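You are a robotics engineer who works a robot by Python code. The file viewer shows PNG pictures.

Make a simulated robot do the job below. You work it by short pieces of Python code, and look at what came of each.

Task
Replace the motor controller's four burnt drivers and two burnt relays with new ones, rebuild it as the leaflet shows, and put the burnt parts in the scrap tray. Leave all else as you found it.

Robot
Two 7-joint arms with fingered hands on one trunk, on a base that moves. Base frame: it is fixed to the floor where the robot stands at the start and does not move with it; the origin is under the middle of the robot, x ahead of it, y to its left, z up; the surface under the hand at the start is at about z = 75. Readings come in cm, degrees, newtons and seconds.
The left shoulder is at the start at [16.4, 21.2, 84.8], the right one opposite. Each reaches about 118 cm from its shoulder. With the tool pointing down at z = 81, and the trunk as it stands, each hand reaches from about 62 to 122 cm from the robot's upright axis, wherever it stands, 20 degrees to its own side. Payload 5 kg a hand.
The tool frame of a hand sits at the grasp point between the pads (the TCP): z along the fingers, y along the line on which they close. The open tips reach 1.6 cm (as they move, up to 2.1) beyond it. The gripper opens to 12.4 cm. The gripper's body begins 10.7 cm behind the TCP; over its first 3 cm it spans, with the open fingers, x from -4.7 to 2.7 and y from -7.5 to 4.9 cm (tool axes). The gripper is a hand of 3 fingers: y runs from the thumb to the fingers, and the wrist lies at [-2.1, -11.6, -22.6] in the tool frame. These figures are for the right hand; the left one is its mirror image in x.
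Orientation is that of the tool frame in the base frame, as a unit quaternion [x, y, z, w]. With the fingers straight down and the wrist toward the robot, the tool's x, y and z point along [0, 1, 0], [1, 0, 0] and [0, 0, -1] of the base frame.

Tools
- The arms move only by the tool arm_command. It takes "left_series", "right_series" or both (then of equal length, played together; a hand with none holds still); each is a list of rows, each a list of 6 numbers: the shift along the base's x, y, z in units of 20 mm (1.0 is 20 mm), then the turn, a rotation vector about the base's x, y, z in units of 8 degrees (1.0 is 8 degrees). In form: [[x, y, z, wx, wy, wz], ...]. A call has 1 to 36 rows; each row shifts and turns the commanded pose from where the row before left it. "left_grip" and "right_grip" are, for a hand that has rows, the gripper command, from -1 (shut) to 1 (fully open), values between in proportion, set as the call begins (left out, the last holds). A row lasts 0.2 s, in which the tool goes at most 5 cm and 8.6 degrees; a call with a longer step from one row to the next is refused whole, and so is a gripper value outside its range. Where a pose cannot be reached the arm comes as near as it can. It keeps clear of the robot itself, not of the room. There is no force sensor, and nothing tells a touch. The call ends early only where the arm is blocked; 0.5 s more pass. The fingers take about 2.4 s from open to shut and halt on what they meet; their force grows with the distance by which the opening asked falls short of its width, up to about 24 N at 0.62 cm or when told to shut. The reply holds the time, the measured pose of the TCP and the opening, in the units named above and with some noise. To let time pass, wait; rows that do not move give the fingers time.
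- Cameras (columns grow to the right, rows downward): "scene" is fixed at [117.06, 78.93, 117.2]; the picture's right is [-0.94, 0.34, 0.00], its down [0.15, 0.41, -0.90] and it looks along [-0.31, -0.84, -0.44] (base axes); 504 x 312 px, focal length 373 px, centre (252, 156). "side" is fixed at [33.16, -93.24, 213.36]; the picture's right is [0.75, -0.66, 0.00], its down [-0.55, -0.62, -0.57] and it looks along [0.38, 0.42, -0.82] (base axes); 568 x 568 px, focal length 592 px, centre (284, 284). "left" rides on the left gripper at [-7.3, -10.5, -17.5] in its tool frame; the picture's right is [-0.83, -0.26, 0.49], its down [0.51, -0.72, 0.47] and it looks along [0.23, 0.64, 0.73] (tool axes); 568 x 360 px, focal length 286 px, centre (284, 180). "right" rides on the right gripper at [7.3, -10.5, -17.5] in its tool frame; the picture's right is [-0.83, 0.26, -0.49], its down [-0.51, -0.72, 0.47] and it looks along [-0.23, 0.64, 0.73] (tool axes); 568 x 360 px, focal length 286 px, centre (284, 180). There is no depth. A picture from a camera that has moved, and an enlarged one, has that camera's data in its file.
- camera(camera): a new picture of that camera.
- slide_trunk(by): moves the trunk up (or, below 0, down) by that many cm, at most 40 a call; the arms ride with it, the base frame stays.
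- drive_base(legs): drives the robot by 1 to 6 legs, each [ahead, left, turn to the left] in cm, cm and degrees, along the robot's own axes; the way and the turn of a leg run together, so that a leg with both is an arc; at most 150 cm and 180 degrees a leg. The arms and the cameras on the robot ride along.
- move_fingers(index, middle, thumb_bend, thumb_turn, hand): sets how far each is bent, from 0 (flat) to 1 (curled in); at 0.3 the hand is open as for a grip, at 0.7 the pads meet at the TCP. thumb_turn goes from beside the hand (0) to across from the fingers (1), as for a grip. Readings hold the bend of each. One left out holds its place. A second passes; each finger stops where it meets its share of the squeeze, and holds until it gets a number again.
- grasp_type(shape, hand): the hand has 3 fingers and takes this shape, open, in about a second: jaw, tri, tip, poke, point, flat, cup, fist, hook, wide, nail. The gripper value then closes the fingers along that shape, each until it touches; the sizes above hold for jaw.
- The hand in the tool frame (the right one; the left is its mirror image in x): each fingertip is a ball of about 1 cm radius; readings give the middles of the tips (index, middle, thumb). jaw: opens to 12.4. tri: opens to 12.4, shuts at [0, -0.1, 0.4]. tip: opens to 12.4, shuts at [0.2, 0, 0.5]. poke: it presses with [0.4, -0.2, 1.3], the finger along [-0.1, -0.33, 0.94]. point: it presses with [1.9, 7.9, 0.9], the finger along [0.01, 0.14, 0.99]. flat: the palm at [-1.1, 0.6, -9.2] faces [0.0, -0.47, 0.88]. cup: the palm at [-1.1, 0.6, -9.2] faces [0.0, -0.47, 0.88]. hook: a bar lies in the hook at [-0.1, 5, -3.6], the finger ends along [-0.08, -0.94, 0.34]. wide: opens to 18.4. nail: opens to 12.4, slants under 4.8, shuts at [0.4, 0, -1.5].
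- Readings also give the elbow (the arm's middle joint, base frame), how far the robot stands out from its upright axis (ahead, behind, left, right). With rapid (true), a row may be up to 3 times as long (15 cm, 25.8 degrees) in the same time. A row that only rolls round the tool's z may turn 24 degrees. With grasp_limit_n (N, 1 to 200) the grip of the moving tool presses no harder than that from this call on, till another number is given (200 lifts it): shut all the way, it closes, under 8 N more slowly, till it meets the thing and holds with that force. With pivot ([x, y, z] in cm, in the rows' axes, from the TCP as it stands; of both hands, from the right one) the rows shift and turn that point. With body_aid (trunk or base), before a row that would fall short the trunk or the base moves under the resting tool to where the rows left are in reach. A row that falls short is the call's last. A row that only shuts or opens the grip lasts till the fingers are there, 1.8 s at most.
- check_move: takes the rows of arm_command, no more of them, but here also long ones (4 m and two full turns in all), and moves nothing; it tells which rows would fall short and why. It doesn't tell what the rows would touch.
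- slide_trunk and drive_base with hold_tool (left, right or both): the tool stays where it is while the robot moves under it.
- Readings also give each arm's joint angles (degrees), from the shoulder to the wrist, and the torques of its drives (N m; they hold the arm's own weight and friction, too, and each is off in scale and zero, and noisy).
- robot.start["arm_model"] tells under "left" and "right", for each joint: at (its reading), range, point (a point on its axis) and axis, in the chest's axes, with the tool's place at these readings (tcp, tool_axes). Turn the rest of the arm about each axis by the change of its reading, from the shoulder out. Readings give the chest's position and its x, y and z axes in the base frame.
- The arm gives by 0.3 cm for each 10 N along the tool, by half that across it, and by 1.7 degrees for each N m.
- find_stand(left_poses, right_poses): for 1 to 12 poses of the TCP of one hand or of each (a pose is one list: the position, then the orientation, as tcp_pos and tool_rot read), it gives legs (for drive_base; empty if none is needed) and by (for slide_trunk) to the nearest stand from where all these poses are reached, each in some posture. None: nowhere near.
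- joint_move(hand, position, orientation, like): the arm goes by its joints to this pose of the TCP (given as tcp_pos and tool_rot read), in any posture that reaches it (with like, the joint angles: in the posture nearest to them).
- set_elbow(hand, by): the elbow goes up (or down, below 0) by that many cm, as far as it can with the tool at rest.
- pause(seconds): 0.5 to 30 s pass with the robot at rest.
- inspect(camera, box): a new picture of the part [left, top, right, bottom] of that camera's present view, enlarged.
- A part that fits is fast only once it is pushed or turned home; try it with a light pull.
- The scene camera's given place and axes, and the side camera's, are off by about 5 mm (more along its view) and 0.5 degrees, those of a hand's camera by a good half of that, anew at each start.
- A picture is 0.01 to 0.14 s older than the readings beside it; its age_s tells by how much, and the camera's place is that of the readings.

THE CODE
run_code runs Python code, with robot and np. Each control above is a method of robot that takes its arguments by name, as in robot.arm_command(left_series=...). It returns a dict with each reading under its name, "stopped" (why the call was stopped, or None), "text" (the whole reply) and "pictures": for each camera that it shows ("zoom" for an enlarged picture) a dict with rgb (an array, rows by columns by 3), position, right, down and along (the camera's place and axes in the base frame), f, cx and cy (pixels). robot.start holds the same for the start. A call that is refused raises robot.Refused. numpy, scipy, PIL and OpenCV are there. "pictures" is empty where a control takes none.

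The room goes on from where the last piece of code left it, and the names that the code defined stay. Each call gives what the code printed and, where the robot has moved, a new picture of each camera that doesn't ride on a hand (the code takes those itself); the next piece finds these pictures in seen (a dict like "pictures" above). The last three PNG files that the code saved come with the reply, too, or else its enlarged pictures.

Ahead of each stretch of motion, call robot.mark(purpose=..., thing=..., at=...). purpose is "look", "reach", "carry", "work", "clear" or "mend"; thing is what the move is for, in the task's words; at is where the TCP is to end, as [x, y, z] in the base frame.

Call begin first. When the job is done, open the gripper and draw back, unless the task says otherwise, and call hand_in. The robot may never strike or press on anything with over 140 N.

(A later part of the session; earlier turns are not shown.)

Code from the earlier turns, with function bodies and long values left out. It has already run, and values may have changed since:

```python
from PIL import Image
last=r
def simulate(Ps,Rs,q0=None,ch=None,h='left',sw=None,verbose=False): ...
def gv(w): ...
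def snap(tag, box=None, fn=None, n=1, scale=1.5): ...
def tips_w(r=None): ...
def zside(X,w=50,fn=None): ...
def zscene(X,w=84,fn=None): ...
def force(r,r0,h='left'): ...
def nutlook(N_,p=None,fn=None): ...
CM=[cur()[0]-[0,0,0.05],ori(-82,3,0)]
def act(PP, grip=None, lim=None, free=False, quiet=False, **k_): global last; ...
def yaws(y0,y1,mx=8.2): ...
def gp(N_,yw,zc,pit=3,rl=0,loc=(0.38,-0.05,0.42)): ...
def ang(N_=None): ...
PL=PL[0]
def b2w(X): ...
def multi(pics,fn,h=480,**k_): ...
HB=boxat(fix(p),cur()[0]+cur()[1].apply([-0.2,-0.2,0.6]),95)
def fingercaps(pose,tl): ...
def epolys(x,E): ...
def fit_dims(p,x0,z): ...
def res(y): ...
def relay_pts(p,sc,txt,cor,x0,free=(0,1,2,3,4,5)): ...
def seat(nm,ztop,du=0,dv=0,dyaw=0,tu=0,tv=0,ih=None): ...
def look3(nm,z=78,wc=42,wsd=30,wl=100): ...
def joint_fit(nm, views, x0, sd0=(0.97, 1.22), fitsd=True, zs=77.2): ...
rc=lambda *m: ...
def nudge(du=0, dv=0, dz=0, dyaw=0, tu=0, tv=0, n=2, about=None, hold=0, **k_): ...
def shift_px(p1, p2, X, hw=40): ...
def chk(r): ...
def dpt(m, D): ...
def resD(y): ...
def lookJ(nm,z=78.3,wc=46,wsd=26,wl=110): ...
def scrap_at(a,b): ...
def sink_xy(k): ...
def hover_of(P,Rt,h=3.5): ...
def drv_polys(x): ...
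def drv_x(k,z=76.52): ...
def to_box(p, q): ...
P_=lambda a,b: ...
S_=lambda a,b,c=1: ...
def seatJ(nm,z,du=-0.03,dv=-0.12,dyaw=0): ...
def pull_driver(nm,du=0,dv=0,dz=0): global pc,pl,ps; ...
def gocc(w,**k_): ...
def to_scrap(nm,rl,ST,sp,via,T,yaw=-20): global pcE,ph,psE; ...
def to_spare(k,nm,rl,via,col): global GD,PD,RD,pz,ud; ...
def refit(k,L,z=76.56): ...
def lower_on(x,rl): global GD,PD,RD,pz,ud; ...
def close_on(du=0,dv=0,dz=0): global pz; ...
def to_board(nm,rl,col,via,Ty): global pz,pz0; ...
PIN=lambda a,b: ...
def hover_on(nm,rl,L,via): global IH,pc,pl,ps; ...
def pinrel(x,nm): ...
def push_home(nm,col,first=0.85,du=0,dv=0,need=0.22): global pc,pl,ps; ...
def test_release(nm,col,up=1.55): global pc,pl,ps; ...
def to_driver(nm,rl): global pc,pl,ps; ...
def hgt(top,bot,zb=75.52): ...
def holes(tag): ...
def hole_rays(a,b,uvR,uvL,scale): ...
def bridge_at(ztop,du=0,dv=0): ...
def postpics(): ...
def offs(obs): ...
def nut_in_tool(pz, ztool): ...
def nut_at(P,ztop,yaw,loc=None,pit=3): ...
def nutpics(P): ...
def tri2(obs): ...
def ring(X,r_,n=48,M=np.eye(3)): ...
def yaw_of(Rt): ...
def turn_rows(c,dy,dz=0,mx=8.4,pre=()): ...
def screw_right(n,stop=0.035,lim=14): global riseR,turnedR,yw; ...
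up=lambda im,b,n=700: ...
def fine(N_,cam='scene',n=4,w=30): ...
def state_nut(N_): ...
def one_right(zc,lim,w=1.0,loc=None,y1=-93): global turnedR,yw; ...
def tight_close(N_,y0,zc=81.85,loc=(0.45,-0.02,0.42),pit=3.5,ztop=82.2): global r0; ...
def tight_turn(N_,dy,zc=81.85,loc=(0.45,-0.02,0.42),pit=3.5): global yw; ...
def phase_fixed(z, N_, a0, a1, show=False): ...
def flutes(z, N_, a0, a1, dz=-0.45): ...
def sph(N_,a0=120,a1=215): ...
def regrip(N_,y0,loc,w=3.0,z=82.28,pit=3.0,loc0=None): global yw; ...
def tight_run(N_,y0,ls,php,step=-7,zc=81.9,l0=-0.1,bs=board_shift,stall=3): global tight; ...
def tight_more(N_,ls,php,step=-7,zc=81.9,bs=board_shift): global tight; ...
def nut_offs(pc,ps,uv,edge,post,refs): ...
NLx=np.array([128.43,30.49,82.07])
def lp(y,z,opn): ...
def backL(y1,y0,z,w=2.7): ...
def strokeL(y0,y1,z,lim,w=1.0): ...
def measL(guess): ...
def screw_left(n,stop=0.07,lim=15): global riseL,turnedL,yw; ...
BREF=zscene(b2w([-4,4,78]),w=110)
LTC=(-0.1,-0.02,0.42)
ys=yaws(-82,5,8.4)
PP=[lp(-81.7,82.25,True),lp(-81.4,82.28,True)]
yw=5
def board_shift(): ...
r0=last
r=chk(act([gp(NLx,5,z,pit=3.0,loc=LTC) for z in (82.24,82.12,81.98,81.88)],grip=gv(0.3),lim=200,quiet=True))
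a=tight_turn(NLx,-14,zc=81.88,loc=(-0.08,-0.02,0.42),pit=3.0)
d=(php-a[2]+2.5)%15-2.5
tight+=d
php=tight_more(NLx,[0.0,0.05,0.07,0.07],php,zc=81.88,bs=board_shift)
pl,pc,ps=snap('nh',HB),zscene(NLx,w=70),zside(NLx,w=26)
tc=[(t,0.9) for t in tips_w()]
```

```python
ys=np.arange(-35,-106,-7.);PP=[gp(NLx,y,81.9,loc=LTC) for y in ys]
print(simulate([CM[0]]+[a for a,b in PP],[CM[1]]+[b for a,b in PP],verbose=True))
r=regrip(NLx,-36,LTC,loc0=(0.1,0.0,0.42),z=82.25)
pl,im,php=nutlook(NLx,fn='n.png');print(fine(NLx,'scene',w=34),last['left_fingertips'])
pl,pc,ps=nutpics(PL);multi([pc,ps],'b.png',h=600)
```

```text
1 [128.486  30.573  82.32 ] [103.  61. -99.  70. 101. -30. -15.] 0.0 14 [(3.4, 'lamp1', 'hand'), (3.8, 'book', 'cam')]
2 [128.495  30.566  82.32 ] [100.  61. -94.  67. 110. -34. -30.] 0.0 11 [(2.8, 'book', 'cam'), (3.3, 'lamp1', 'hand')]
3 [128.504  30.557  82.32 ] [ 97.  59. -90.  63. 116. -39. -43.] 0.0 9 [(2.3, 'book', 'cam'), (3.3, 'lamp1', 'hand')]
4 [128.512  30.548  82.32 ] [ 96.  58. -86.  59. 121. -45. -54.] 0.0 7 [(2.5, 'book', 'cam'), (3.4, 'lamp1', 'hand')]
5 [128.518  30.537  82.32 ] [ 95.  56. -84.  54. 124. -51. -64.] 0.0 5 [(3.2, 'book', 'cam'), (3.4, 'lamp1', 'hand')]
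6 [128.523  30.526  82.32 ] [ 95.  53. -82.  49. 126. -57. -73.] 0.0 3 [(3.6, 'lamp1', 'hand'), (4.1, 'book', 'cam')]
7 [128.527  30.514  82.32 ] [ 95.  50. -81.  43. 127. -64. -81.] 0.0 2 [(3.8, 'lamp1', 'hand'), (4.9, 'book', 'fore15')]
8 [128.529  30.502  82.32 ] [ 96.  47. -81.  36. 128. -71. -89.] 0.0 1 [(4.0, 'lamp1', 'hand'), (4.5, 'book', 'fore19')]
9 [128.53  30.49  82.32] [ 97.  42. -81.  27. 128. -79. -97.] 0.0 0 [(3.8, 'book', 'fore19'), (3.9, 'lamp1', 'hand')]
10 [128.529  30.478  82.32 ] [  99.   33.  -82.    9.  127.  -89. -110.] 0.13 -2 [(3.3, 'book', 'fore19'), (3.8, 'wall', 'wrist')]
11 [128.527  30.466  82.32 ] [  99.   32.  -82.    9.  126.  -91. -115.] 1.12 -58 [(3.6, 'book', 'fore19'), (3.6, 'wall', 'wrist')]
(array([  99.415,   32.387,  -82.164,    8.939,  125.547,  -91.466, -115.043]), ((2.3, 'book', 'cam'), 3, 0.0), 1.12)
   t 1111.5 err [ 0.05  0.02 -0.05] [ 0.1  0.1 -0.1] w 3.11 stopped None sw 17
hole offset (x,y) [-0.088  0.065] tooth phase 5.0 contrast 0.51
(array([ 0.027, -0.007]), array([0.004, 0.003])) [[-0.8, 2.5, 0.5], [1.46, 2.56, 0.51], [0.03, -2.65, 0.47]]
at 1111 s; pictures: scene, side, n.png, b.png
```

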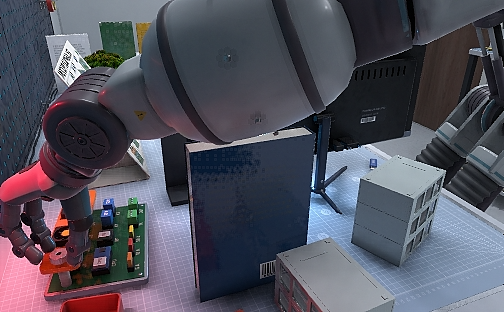

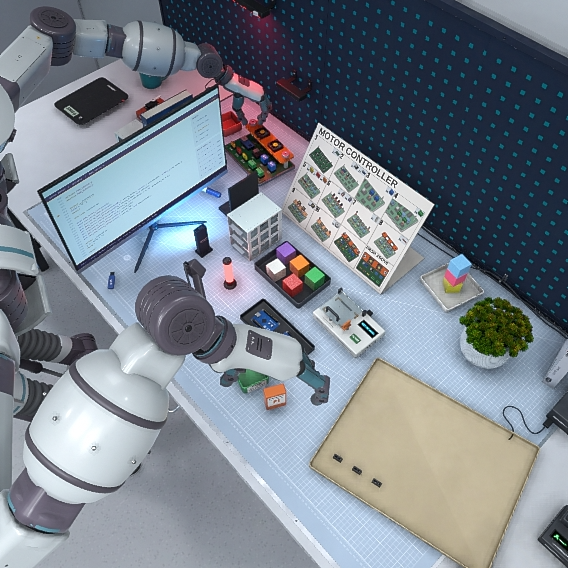

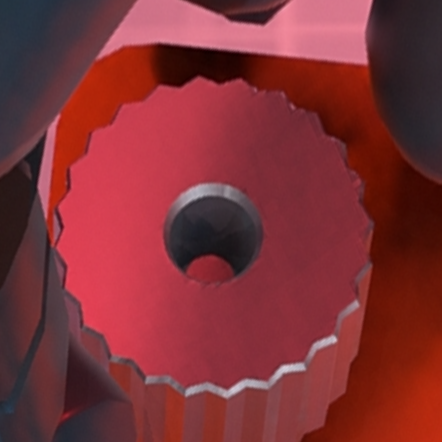

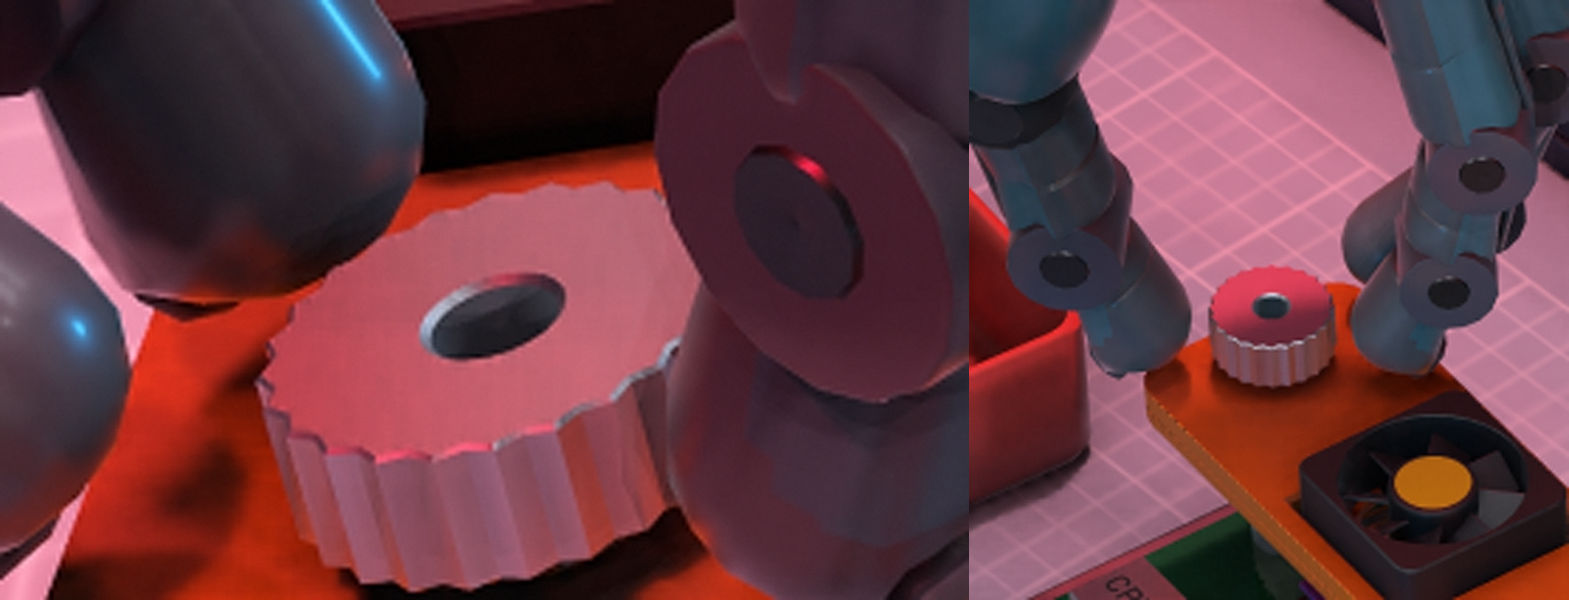

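```python
tight=12.5
robot.mark(purpose='work',thing='left thumb nut (tighten)',at=[float(x) for x in gp(NLx,-88,81.9)[0]])
tight_close(NLx,-36,zc=81.88,loc=LTC,pit=3.0);print(last['left_fingertips'])
a=tight_turn(NLx,-13,zc=81.88,loc=(-0.08,-0.02,0.42),pit=3.0);d=(php-a[2]+2.5)%15-2.5;php=a[2];tight+=d;print('turned',d)
php=tight_more(NLx,[0.0,0.05,0.06,0.06,0.05,0.05],php,step=-6.6,zc=81.88,bs=board_shift)
```

```text
t 1112.7 err [-0.11  0.04  0.25] [-0.   0.1 -0. ] w 1.16 stopped None sw 17
  bend [0.67, 0.7, 0.65, 1.0] ang [-67.  18. 144.] rad [1.47 2.09 1.78] z [82.06 82.2  82.14] nut in tool [-0.07  0.09] thumb x -0.08
  F [ 3.7  1.1 -5.6]
[[-0.83, 1.34, 0.56], [1.61, 1.33, 0.42], [-0.08, -1.69, 0.32]]
   t 1113.7 err [-0.31 -0.13  0.16] [-0.2 -0.  -0.1] w 0.84 stopped None sw 13
  bend [0.7, 0.7, 0.66, 1.0] ang [-101.    7.  157.] rad [1.43 1.6  1.64] z [82.1 82.1 82.2] nut in tool [0.24 0.08] thumb x -0.49
  F [ 3.6  2.8 -1.3] [[-0.88, 0.97, 0.42], [1.57, 0.97, 0.41], [-0.49, -1.38, 0.19]] tq [-0.02, 1.98, -0.12] board ((array([0., 0.]), 0.98), (array([0., 0.]), 1.0))
hole offset (x,y) [ 0.262 -0.377] tooth phase 3.0 contrast 0.07
turned 2.0
   t 1114.4 err [-0.46 -0.35  0.08] [-0.3 -0.1 -0.3] w 0.62 stopped None sw 11
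  bend [0.72, 0.68, 0.68, 0.99] ang [-125.  -15. -177.] rad [1.57 1.38 1.71] z [82.11 81.86 82.24] nut in tool [ 0.58 -0.05] thumb x -0.89
  F [2.9 8.4 3. ] [[-0.89, 0.5, 0.3], [1.48, 0.98, 0.58], [-0.89, -0.91, 0.09]] tq [-0.61, 2.21, -0.38] board ((array([-0.04,  0.04]), 0.96), (array([0.  , 0.04]), 0.97))
hole offset (x,y) [ 0.204 -0.242] tooth phase 11.0 contrast 0.06
   nut turned 7.0 total 21.5 yaw -55.6
at 1115 s; pictures: scene, side, n.png
```

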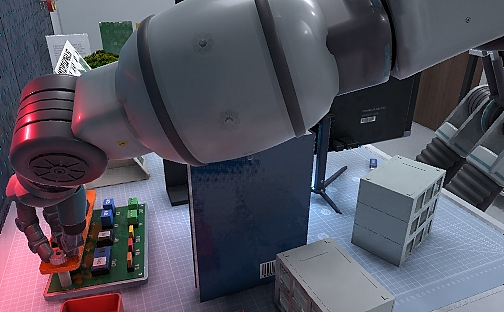

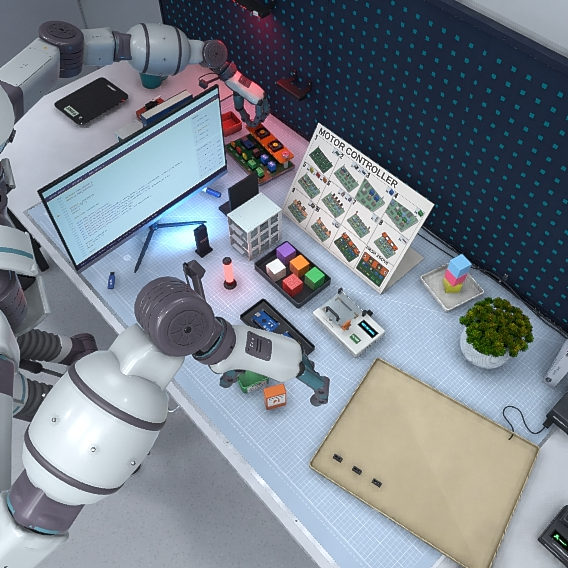

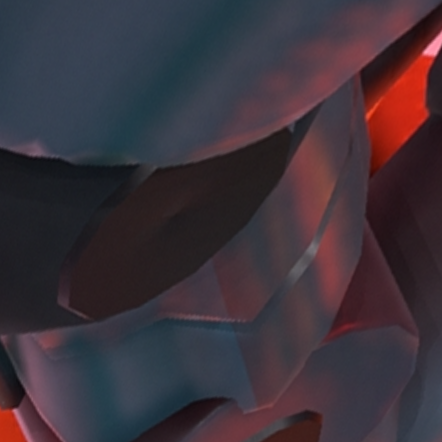

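```python
NLx=np.array([128.37,30.52,82.07]);LTC=(-0.3,-0.02,0.42)
r=regrip(NLx,-40,LTC,loc0=(0.0,0.0,0.42),z=82.25,w=3.1)
pl,im,ph=nutlook(NLx,fn='n.png');print(ph,fine(np.array([128.43,30.49,82.07]),'scene',w=34),last['left_fingertips'],board_shift())
pl,pc,ps=nutpics(PL);multi([pc,ps],'b.png',h=600)
```

```text
t 1116.0 err [0.12 0.03 0.11] [-0.2 -0.2  0.1] w 3.14 stopped None sw 16
hole offset (x,y) [-0.031  0.05 ] tooth phase 5.25 contrast 0.53
5.25 (array([0.029, 0.048]), array([0.003, 0.003])) [[-0.89, 2.5, 0.5], [1.46, 2.56, 0.47], [0.0, -2.69, 0.48]] ((array([-0.07,  0.04]), 0.94), (array([-0.04,  0.04]), 0.98))
at 1116 s; pictures: scene, side, n.png, b.png
```

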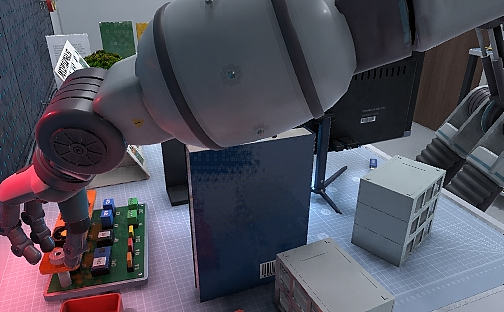

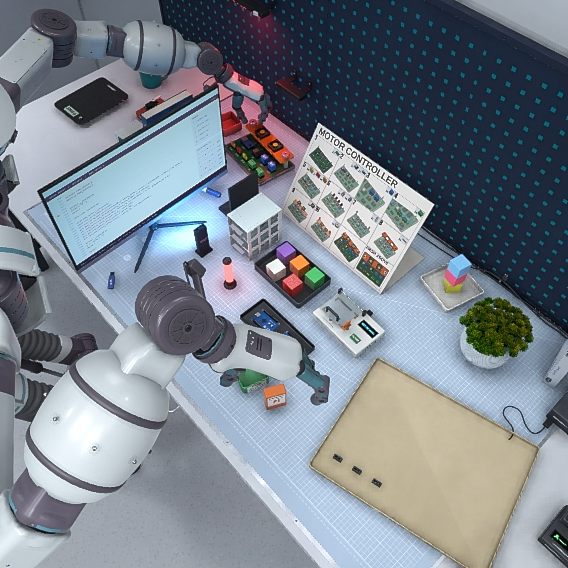

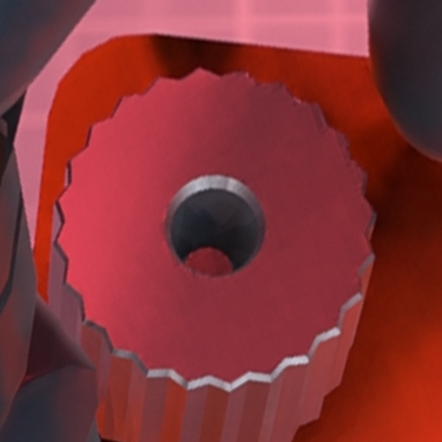

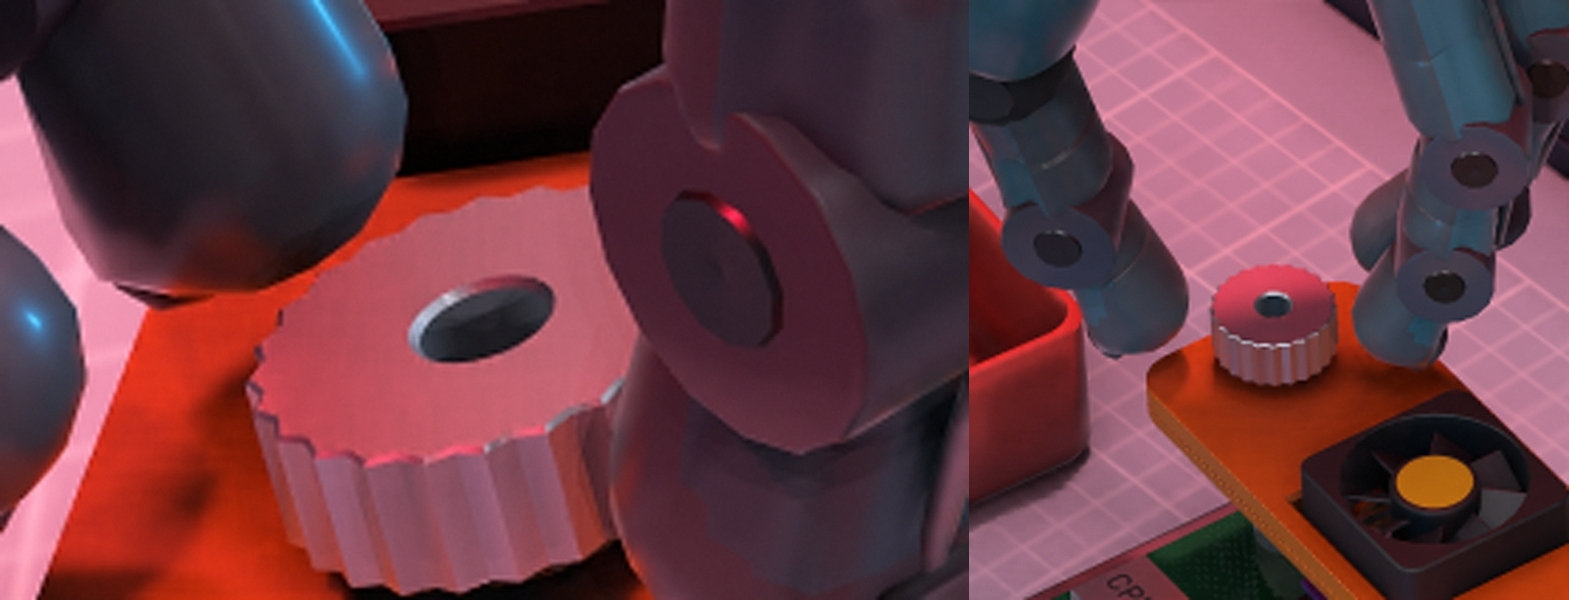

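```python
NLx=np.array([128.38,30.55,82.07]);php=5.25;tight=0.0
BREF=zscene(b2w([-4,4,78]),w=110)
robot.mark(purpose='work',thing='left thumb nut (tighten)',at=[float(x) for x in gp(NLx,-88,81.9)[0]])
r0=last
r=chk(act([gp(NLx,-40,z,pit=3.0,loc=LTC) for z in (82.05,81.97,81.9,81.85)],grip=gv(0.9),lim=200,quiet=True));ang(NLx);print('  F',force(last,r0).round(1),r['left_fingertips'])
a=nutlook(NLx,fn='n.png')
pl,pc,ps=nutpics(PL);multi([pc,ps],'b.png',h=600)
```

```text
t 1117.3 err [-0.26  0.04  0.15] [ 0.1  0.2 -0.1] w 1.27 stopped None sw 16
  bend [0.67, 0.7, 0.66, 1.0] ang [-70.  25. 131.] rad [1.56 1.92 1.64] z [81.98 82.23 82.2 ] nut in tool [-0.16  0.21] thumb x 0.1
  F [ 6.   0.8 -2.4] [[-0.93, 1.56, 0.52], [1.58, 1.02, 0.24], [0.1, -1.4, 0.15]]
hole offset (x,y) [0.081 0.085] tooth phase 10.25 contrast 0.29
at 1117 s; pictures: scene, side, n.png, b.png
```

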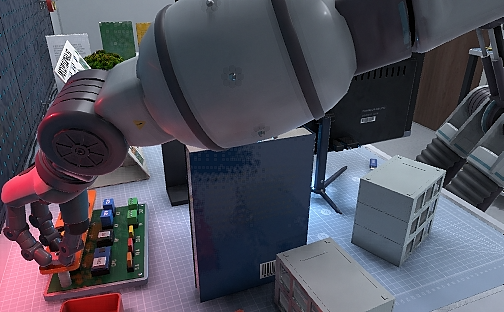

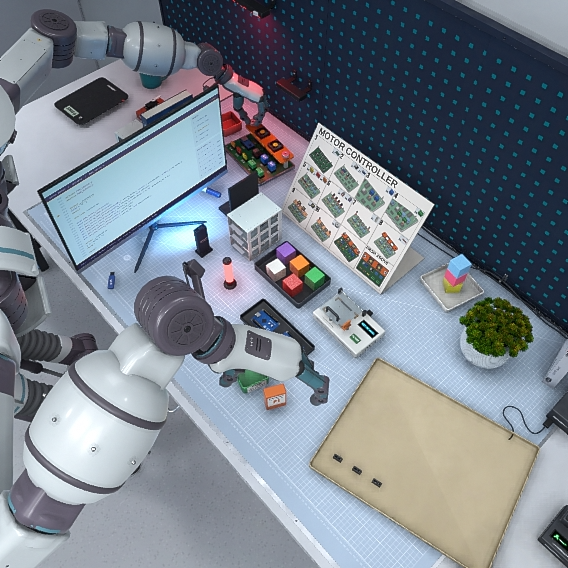

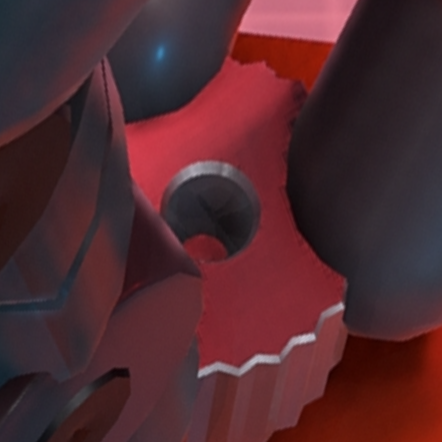

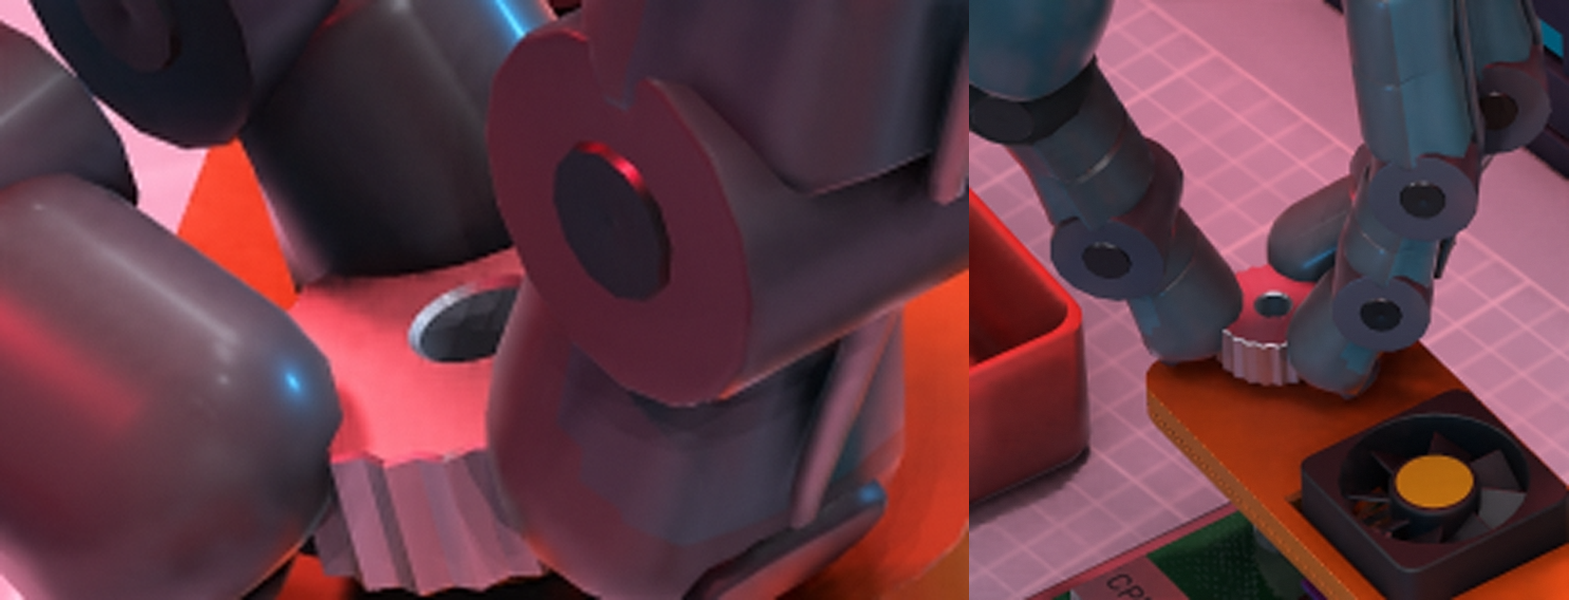

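```python
php=10.25
def step_turn(N_,dy,l,zc=81.9,ly=-0.02,lim=None,w=None):
    global yw,php,tight
    n=int(np.ceil(abs(dy)/7));kw_=dict(grip=gv(w),lim=lim) if w else {}
    r=chk(act([gp(N_,y,zc,pit=3.0,loc=(l,ly,0.42)) for y in np.linspace(yw,yw+dy,n+1)[1:]],quiet=True,**kw_));yw+=dy;ang(N_)
    a=nutlook(N_);d=(php-a[2]+2.5)%15-2.5;php=a[2];tight+=d
    print('  F',force(last,r0).round(1),r['left_fingertips'],'board',board_shift()[0],'\n   nut turned',d,'total',tight,'yaw',yw);return a[1]
A_=[step_turn(NLx,-7,-0.25,lim=17,w=0.9)]
for i in range(2):
    if not -0.7<last['left_fingertips'][2][0]<0.5:break
    A_.append(step_turn(NLx,-7,-0.2))
Image.fromarray(np.hstack(A_)).save('n.png')
```

```text
t 1118.0 err [-0.18  0.08  0.16] [-0.2 -0.  -0.2] w 1.07 stopped None sw 13
  bend [0.66, 0.7, 0.66, 1.0] ang [-76.  14. 126.] rad [1.6  2.01 1.6 ] z [82.05 82.27 82.07] nut in tool [-0.17  0.16] thumb x 0.01
hole offset (x,y) [0.015 0.062] tooth phase 7.75 contrast 0.32
  F [ 1.  -0.8 -3.5] [[-0.93, 1.56, 0.52], [1.6, 1.13, 0.27], [0.01, -1.43, 0.33]] board (array([0., 0.]), 1.0) 
   nut turned 2.5 total 2.5 yaw -47
   t 1118.8 err [-0.23 -0.06  0.16] [-0.   0.1 -0.1] w 1.0 stopped None sw 11
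  bend [0.67, 0.7, 0.66, 1.0] ang [-89.   1. 126.] rad [1.58 1.94 1.73] z [81.98 82.17 82.1 ] nut in tool [0.02 0.07] thumb x 0.01
hole offset (x,y) [ 0.054 -0.081] tooth phase 2.75 contrast 0.31
  F [-0.   0.3 -1.9] [[-0.89, 1.35, 0.57], [1.62, 1.17, 0.37], [0.01, -1.66, 0.29]] board (array([0., 0.]), 1.0) 
   nut turned 5.0 total 7.5 yaw -54
   t 1119.6 err [-0.21 -0.21  0.08] [-0.1 -0.1  0.2] w 1.05 stopped None sw 10
  bend [0.67, 0.68, 0.66, 1.0] ang [-95. -14. 124.] rad [1.75 2.06 1.59] z [81.9  82.09 81.97] nut in tool [ 0.09 -0.09] thumb x -0.05
hole offset (x,y) [-0.     0.008] tooth phase 14.25 contrast 0.27
  F [-1.4 -0.  -0.1] [[-0.89, 1.35, 0.57], [1.6, 1.31, 0.38], [-0.05, -1.68, 0.34]] board (array([0., 0.]), 1.0) 
   nut turned 3.5 total 11.0 yaw -61
at 1120 s; pictures: scene, side, n.png
```

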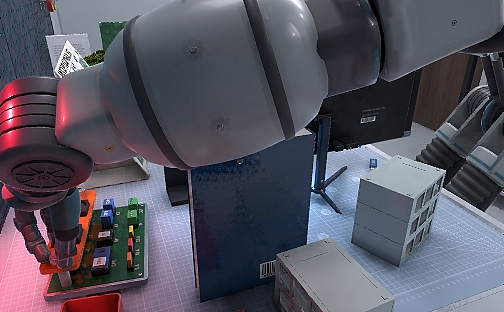

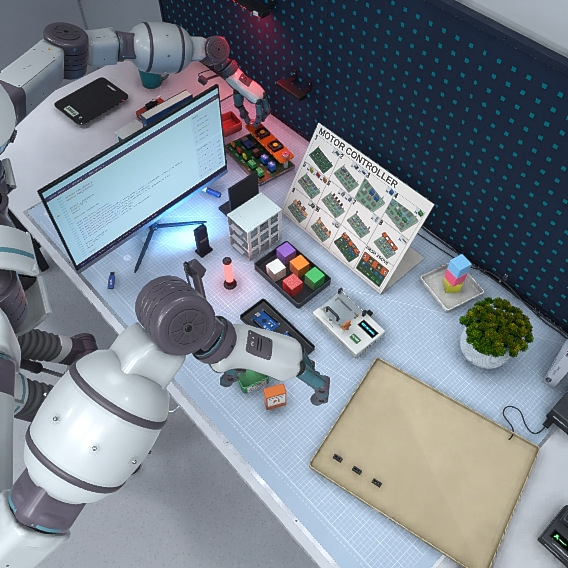

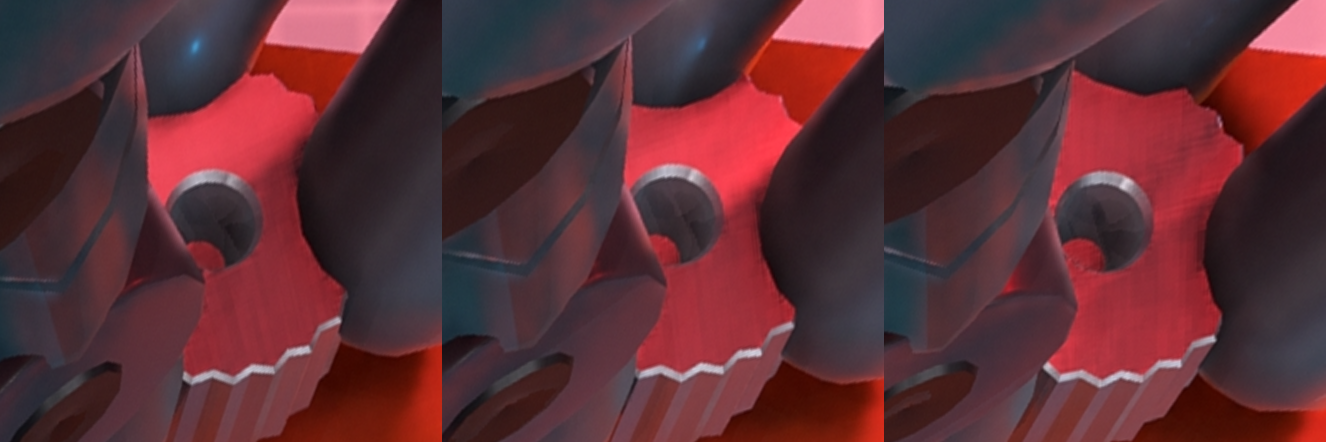

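```python
A_=[]
for l in (-0.05,0.05,0.12,0.16):
    if not -0.7<last['left_fingertips'][2][0]<0.5:break
    A_.append(step_turn(NLx,-6.6,l,zc=81.95))
Image.fromarray(np.hstack(A_)).save('n.png')
```

```text
t 1120.3 err [-0.1  -0.02  0.1 ] [ 0.  -0.3 -0. ] w 0.81 stopped None sw 9
  bend [0.67, 0.69, 0.67, 1.0] ang [-102.  -17.  116.] rad [1.65 1.88 1.68] z [81.97 82.19 82.04] nut in tool [ 0.04 -0.  ] thumb x -0.05
hole offset (x,y) [ 0.023 -0.069] tooth phase 12.25 contrast 0.23
  F [-4.6  0.3  2. ] [[-0.89, 1.35, 0.57], [1.49, 1.2, 0.35], [-0.05, -1.68, 0.34]] board (array([0., 0.]), 1.0) 
   nut turned 2.0 total 13.0 yaw -67.6
   t 1121.0 err [ 0.02 -0.02 -0.02] [-0.1 -0.4  0.1] w 0.83 stopped None sw 7
  bend [0.67, 0.68, 0.67, 1.0] ang [-107.  -28.  108.] rad [1.66 1.95 1.76] z [81.97 81.95 81.86] nut in tool [ 0.04 -0.04] thumb x -0.02
hole offset (x,y) [0.085 0.131] tooth phase 12.25 contrast 0.24
  F [-4.1  0.3  4.3] [[-0.87, 1.35, 0.45], [1.44, 1.3, 0.48], [-0.02, -1.8, 0.39]] board (array([0., 0.]), 0.99) 
   nut turned 0.0 total 13.0 yaw -74.19999999999999
   t 1121.7 err [-0.11 -0.11  0.11] [ 0.  -0.1 -0. ] w 0.83 stopped None sw 6
  bend [0.68, 0.68, 0.67, 1.0] ang [-117.  -41.  112.] rad [1.81 1.85 1.61] z [82.05 82.07 82.01] nut in tool [ 0.25 -0.11] thumb x -0.1
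hole offset (x,y) [-0.031 -0.2  ] tooth phase 12.5 contrast 0.22
  F [-5.2  1.1  6.5] [[-0.83, 1.34, 0.5], [1.44, 1.3, 0.48], [-0.1, -1.69, 0.38]] board (array([0., 0.]), 1.0) 
   nut turned -0.25 total 12.75 yaw -80.79999999999998
   t 1122.4 err [-0.04 -0.08  0.09] [-0.2 -0.2  0.2] w 0.78 stopped None sw 5
  bend [0.67, 0.68, 0.67, 1.0] ang [-123.  -46.  104.] rad [1.78 1.87 1.61] z [82.03 82.06 81.99] nut in tool [ 0.2 -0.1] thumb x -0.1
hole offset (x,y) [ 0.031 -0.15 ] tooth phase 12.75 contrast 0.15
  F [-4.3 -0.2  5.5] [[-0.83, 1.34, 0.5], [1.44, 1.3, 0.48], [-0.1, -1.69, 0.38]] board (array([0., 0.]), 1.0) 
   nut turned -0.25 total 12.5 yaw -87.39999999999998
at 1122 s; pictures: scene, side, n.png
```

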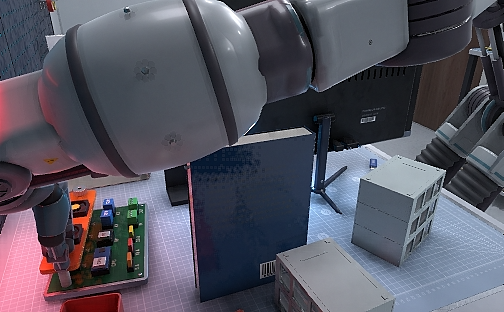

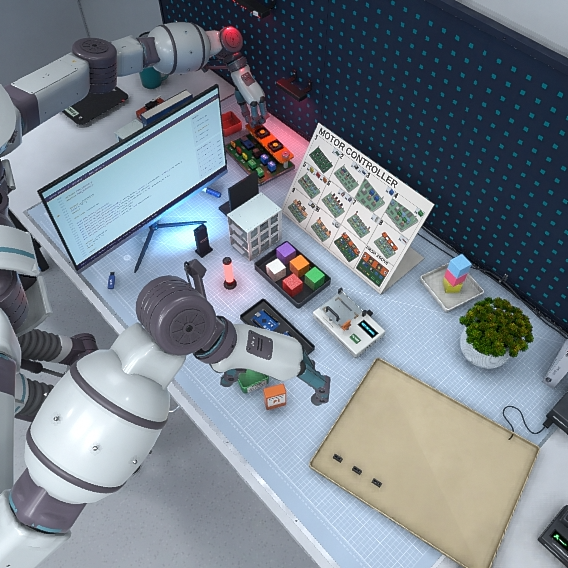

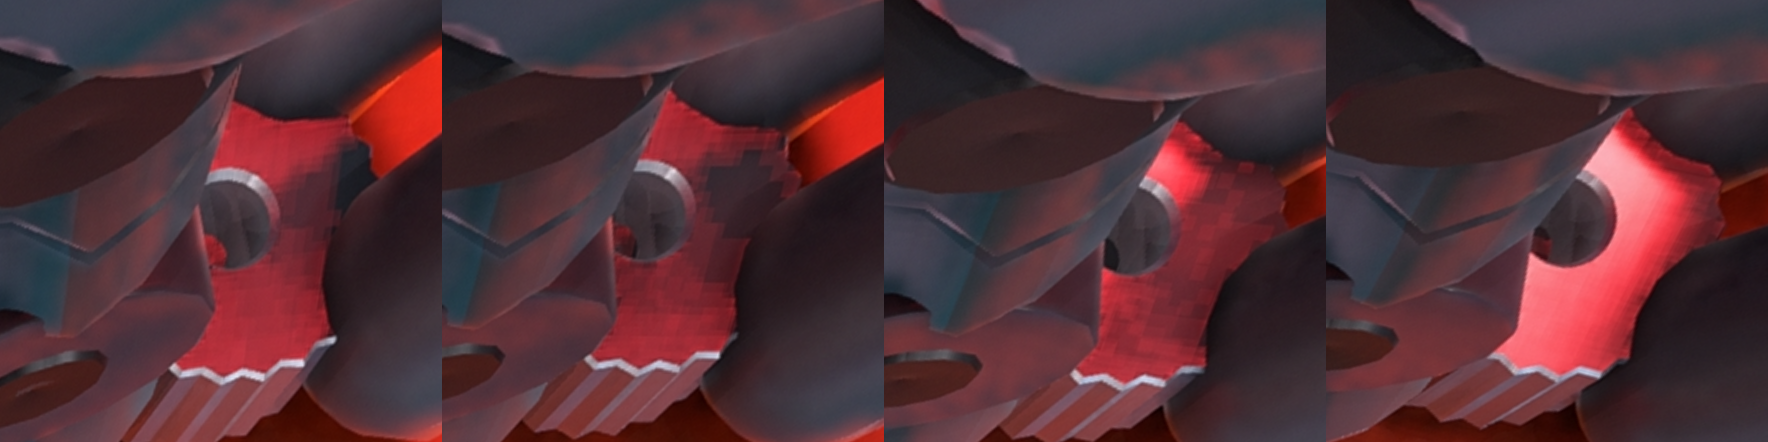

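```python
print(last['text'][:1500])
pl,pc,ps=snap('nh',HB),zscene(NLx,w=60),zside(NLx,w=22)
tc=[(t,1.0) for t in tips_w()]
multi([pl],'a.png',h=720);multi([pc,ps],'b.png',h=700,circles=tc,polys=[ring(NLx+[0.09,-0.05,0.02],1.2)]);print(tips_w())
```

```text
t: 1122.4
left_tcp_pos: [128.18, 30.46, 82.46]
left_tool_rot: [0.999, 0.024, 0.002, 0.028]
left_grip_width: 0.78
left_shape: jaw
left_bend: [0.67, 0.68, 0.67, 1.0]
left_fingertips: [[-0.83, 1.34, 0.5], [1.44, 1.3, 0.48], [-0.1, -1.69, 0.38]]
left_joint angles: [98.1, 46.3, -85.6, 35.5, 131.5, -72.6, -92.6]
left_joint torques: [40.54, 7.25, 9.92, 1.9, 1.46, -0.03, 0.16]
left_elbow: [87.05, 44.95, 115.54]
right_tcp_pos: [57.83, -62.36, 128.01]
right_tool_rot: [0.933, 0.36, 0.001, 0.001]
right_grip_width: 12.39
right_shape: jaw
right_bend: [0.3, 0.3, 0.3, 0.97]
right_fingertips: [[0.91, 7.17, 0.33], [-1.58, 7.15, 0.49], [-0.04, -7.2, 0.18]]
right_joint angles: [107.5, 102.7, -47.8, 123.5, -98.1, 93.7, -131.7]
right_joint torques: [12.17, 5.93, 14.97, -3.68, -0.66, -0.72, 0.41]
right_elbow: [9.79, -57.98, 129.23]
left joints allow a turn about the tool's z of: [10.0, -50.0]
trunk travel left (down, up): [-45.2, 11.2]
robot x, y, heading: [31.65, 6.82, -17.9]
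stands out: [89.5, 26.0, 73.8, 76.8]
chest position: [36.22, 5.3, 126.6]
chest axes: [[0.8583, -0.278, -0.4313], [0.3083, 0.9513, 0.0004], [0.4102, -0.1333, 0.9022]]
[[127.418  29.056  82.034]
 [129.683  29.206  82.057]
 [128.001  32.119  81.986]]
at 1122 s; pictures: a.png, b.png
```

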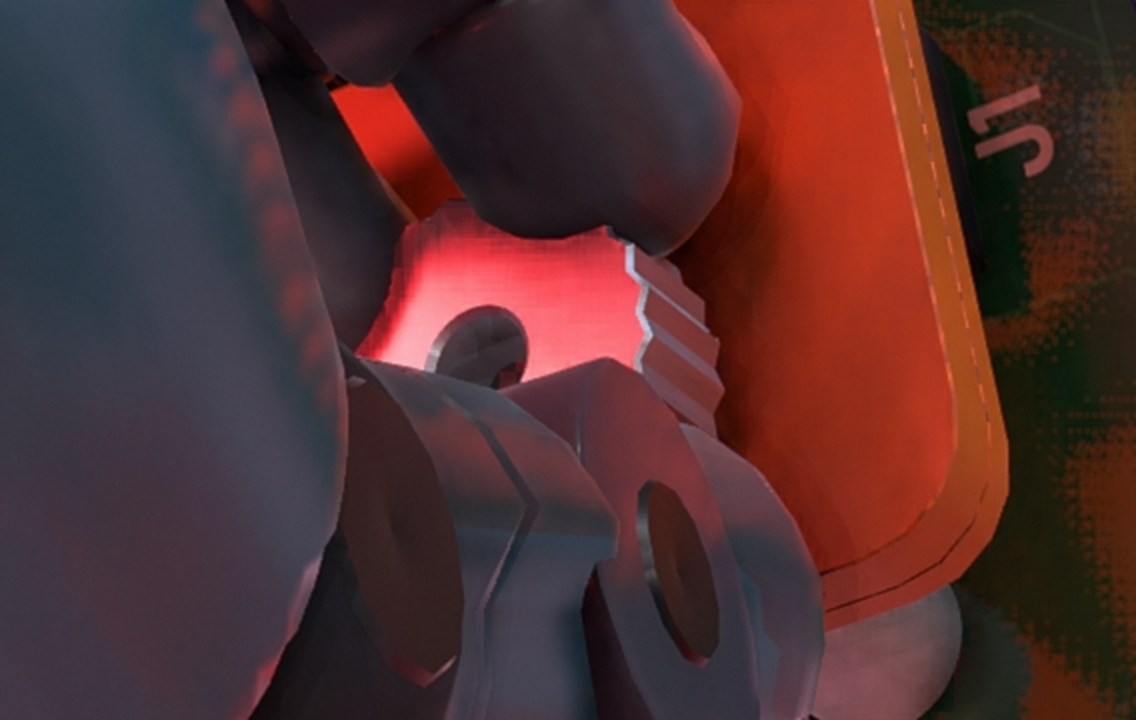

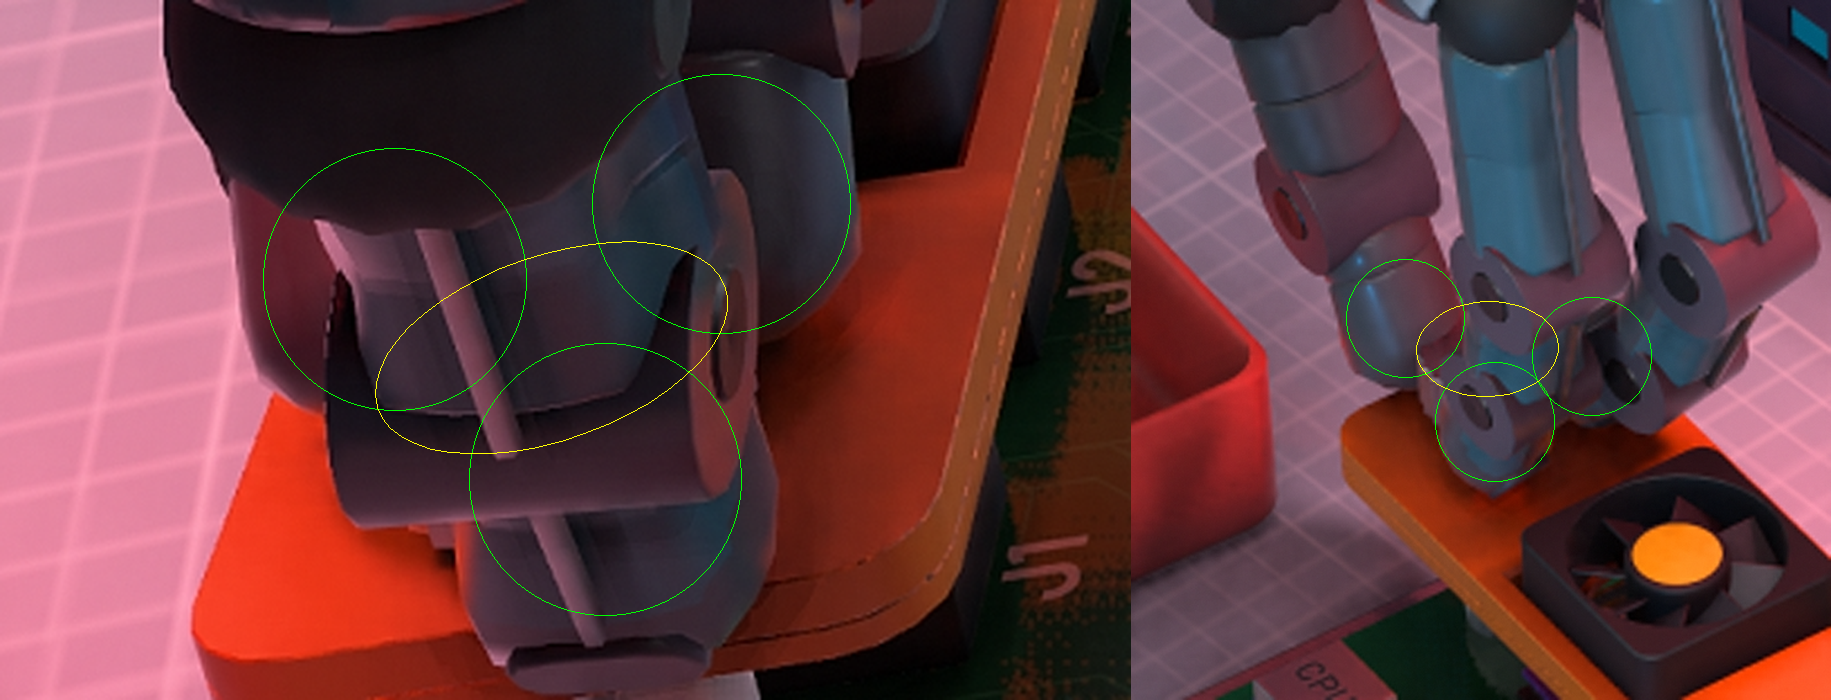

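```python
NLc=np.array([128.485,30.495,82.07])
r=regrip(NLx,0,(0.36,-0.02,0.42),loc0=(0.25,0.1,0.42),z=82.28,w=2.9)
pl,im,php=nutlook(NLx,fn='n.png');print(fine(np.array([128.43,30.49,82.07]),'scene',w=34),fine(np.array([128.43,30.49,82.07]),'side',3),last['left_fingertips'],board_shift())
def circR(t):
    t=np.array(t)[:,:2];a,b,c=[np.linalg.norm(t[i]-t[(i+1)%3]) for i in range(3)];s=(a+b+c)/2;return round(a*b*c/4/np.sqrt(s*(s-a)*(s-b)*(s-c)),2)
pc0,ps0=zscene(NLx-[0,0,0.6],w=50),zside(NLx-[0,0,0.6],w=18)
robot.mark(purpose='work',thing='left thumb nut (screw on)',at=[float(x) for x in gp(NLx,-82,82.15)[0]])
r0=last
r=chk(act([gp(NLx,0,z,loc=(0.36,-0.04,0.42)) for z in (82.2,82.16,82.15)],grip=gv(1.0),lim=14,quiet=True));ang(NLx);print(r['left_fingertips'],circR(r['left_fingertips']),force(r,r0).round(1))
a=nutlook(NLx);Image.fromarray(np.hstack([im,a[1]])).save('n.png')
multi([pc0,ps0],'a.png',h=640);multi([zscene(NLx-[0,0,0.6],w=50),zside(NLx-[0,0,0.6],w=18)],'b.png',h=640)
```

```text
t 1125.7 err [-0.02 -0.08 -0.01] [ 0.2  0.  -0.2] w 2.9 stopped None sw 22
hole offset (x,y) [ 0.023 -0.131] tooth phase 12.75 contrast 0.45
(array([0.028, 0.049]), array([0.004, 0.002])) (array([ 0.076, -0.067]), array([0., 0.])) [[-0.75, 2.48, 0.53], [1.53, 2.41, 0.53], [0.05, -2.55, 0.27]] ((array([0., 0.]), 0.99), (array([0., 0.]), 1.0))
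   t 1126.8 err [ 0.01 -0.08 -0.06] [ 0.2  0.  -0.2] w 1.91 stopped None sw 22
  bend [0.66, 0.65, 0.64, 1.0] ang [ -36.   33. -166.] rad [2.22 2.12 1.95] z [82.05 82.22 82.14] nut in tool [ 0.44 -0.05] thumb x -0.05
[[-0.86, 1.74, 0.55], [1.6, 1.73, 0.39], [-0.05, -1.94, 0.27]] 2.06 [-1.  -0.5  0.9]
hole offset (x,y) [ 0.108 -0.035] tooth phase 12.75 contrast 0.39
at 1127 s; pictures: scene, side, n.png, a.png, b.png
```

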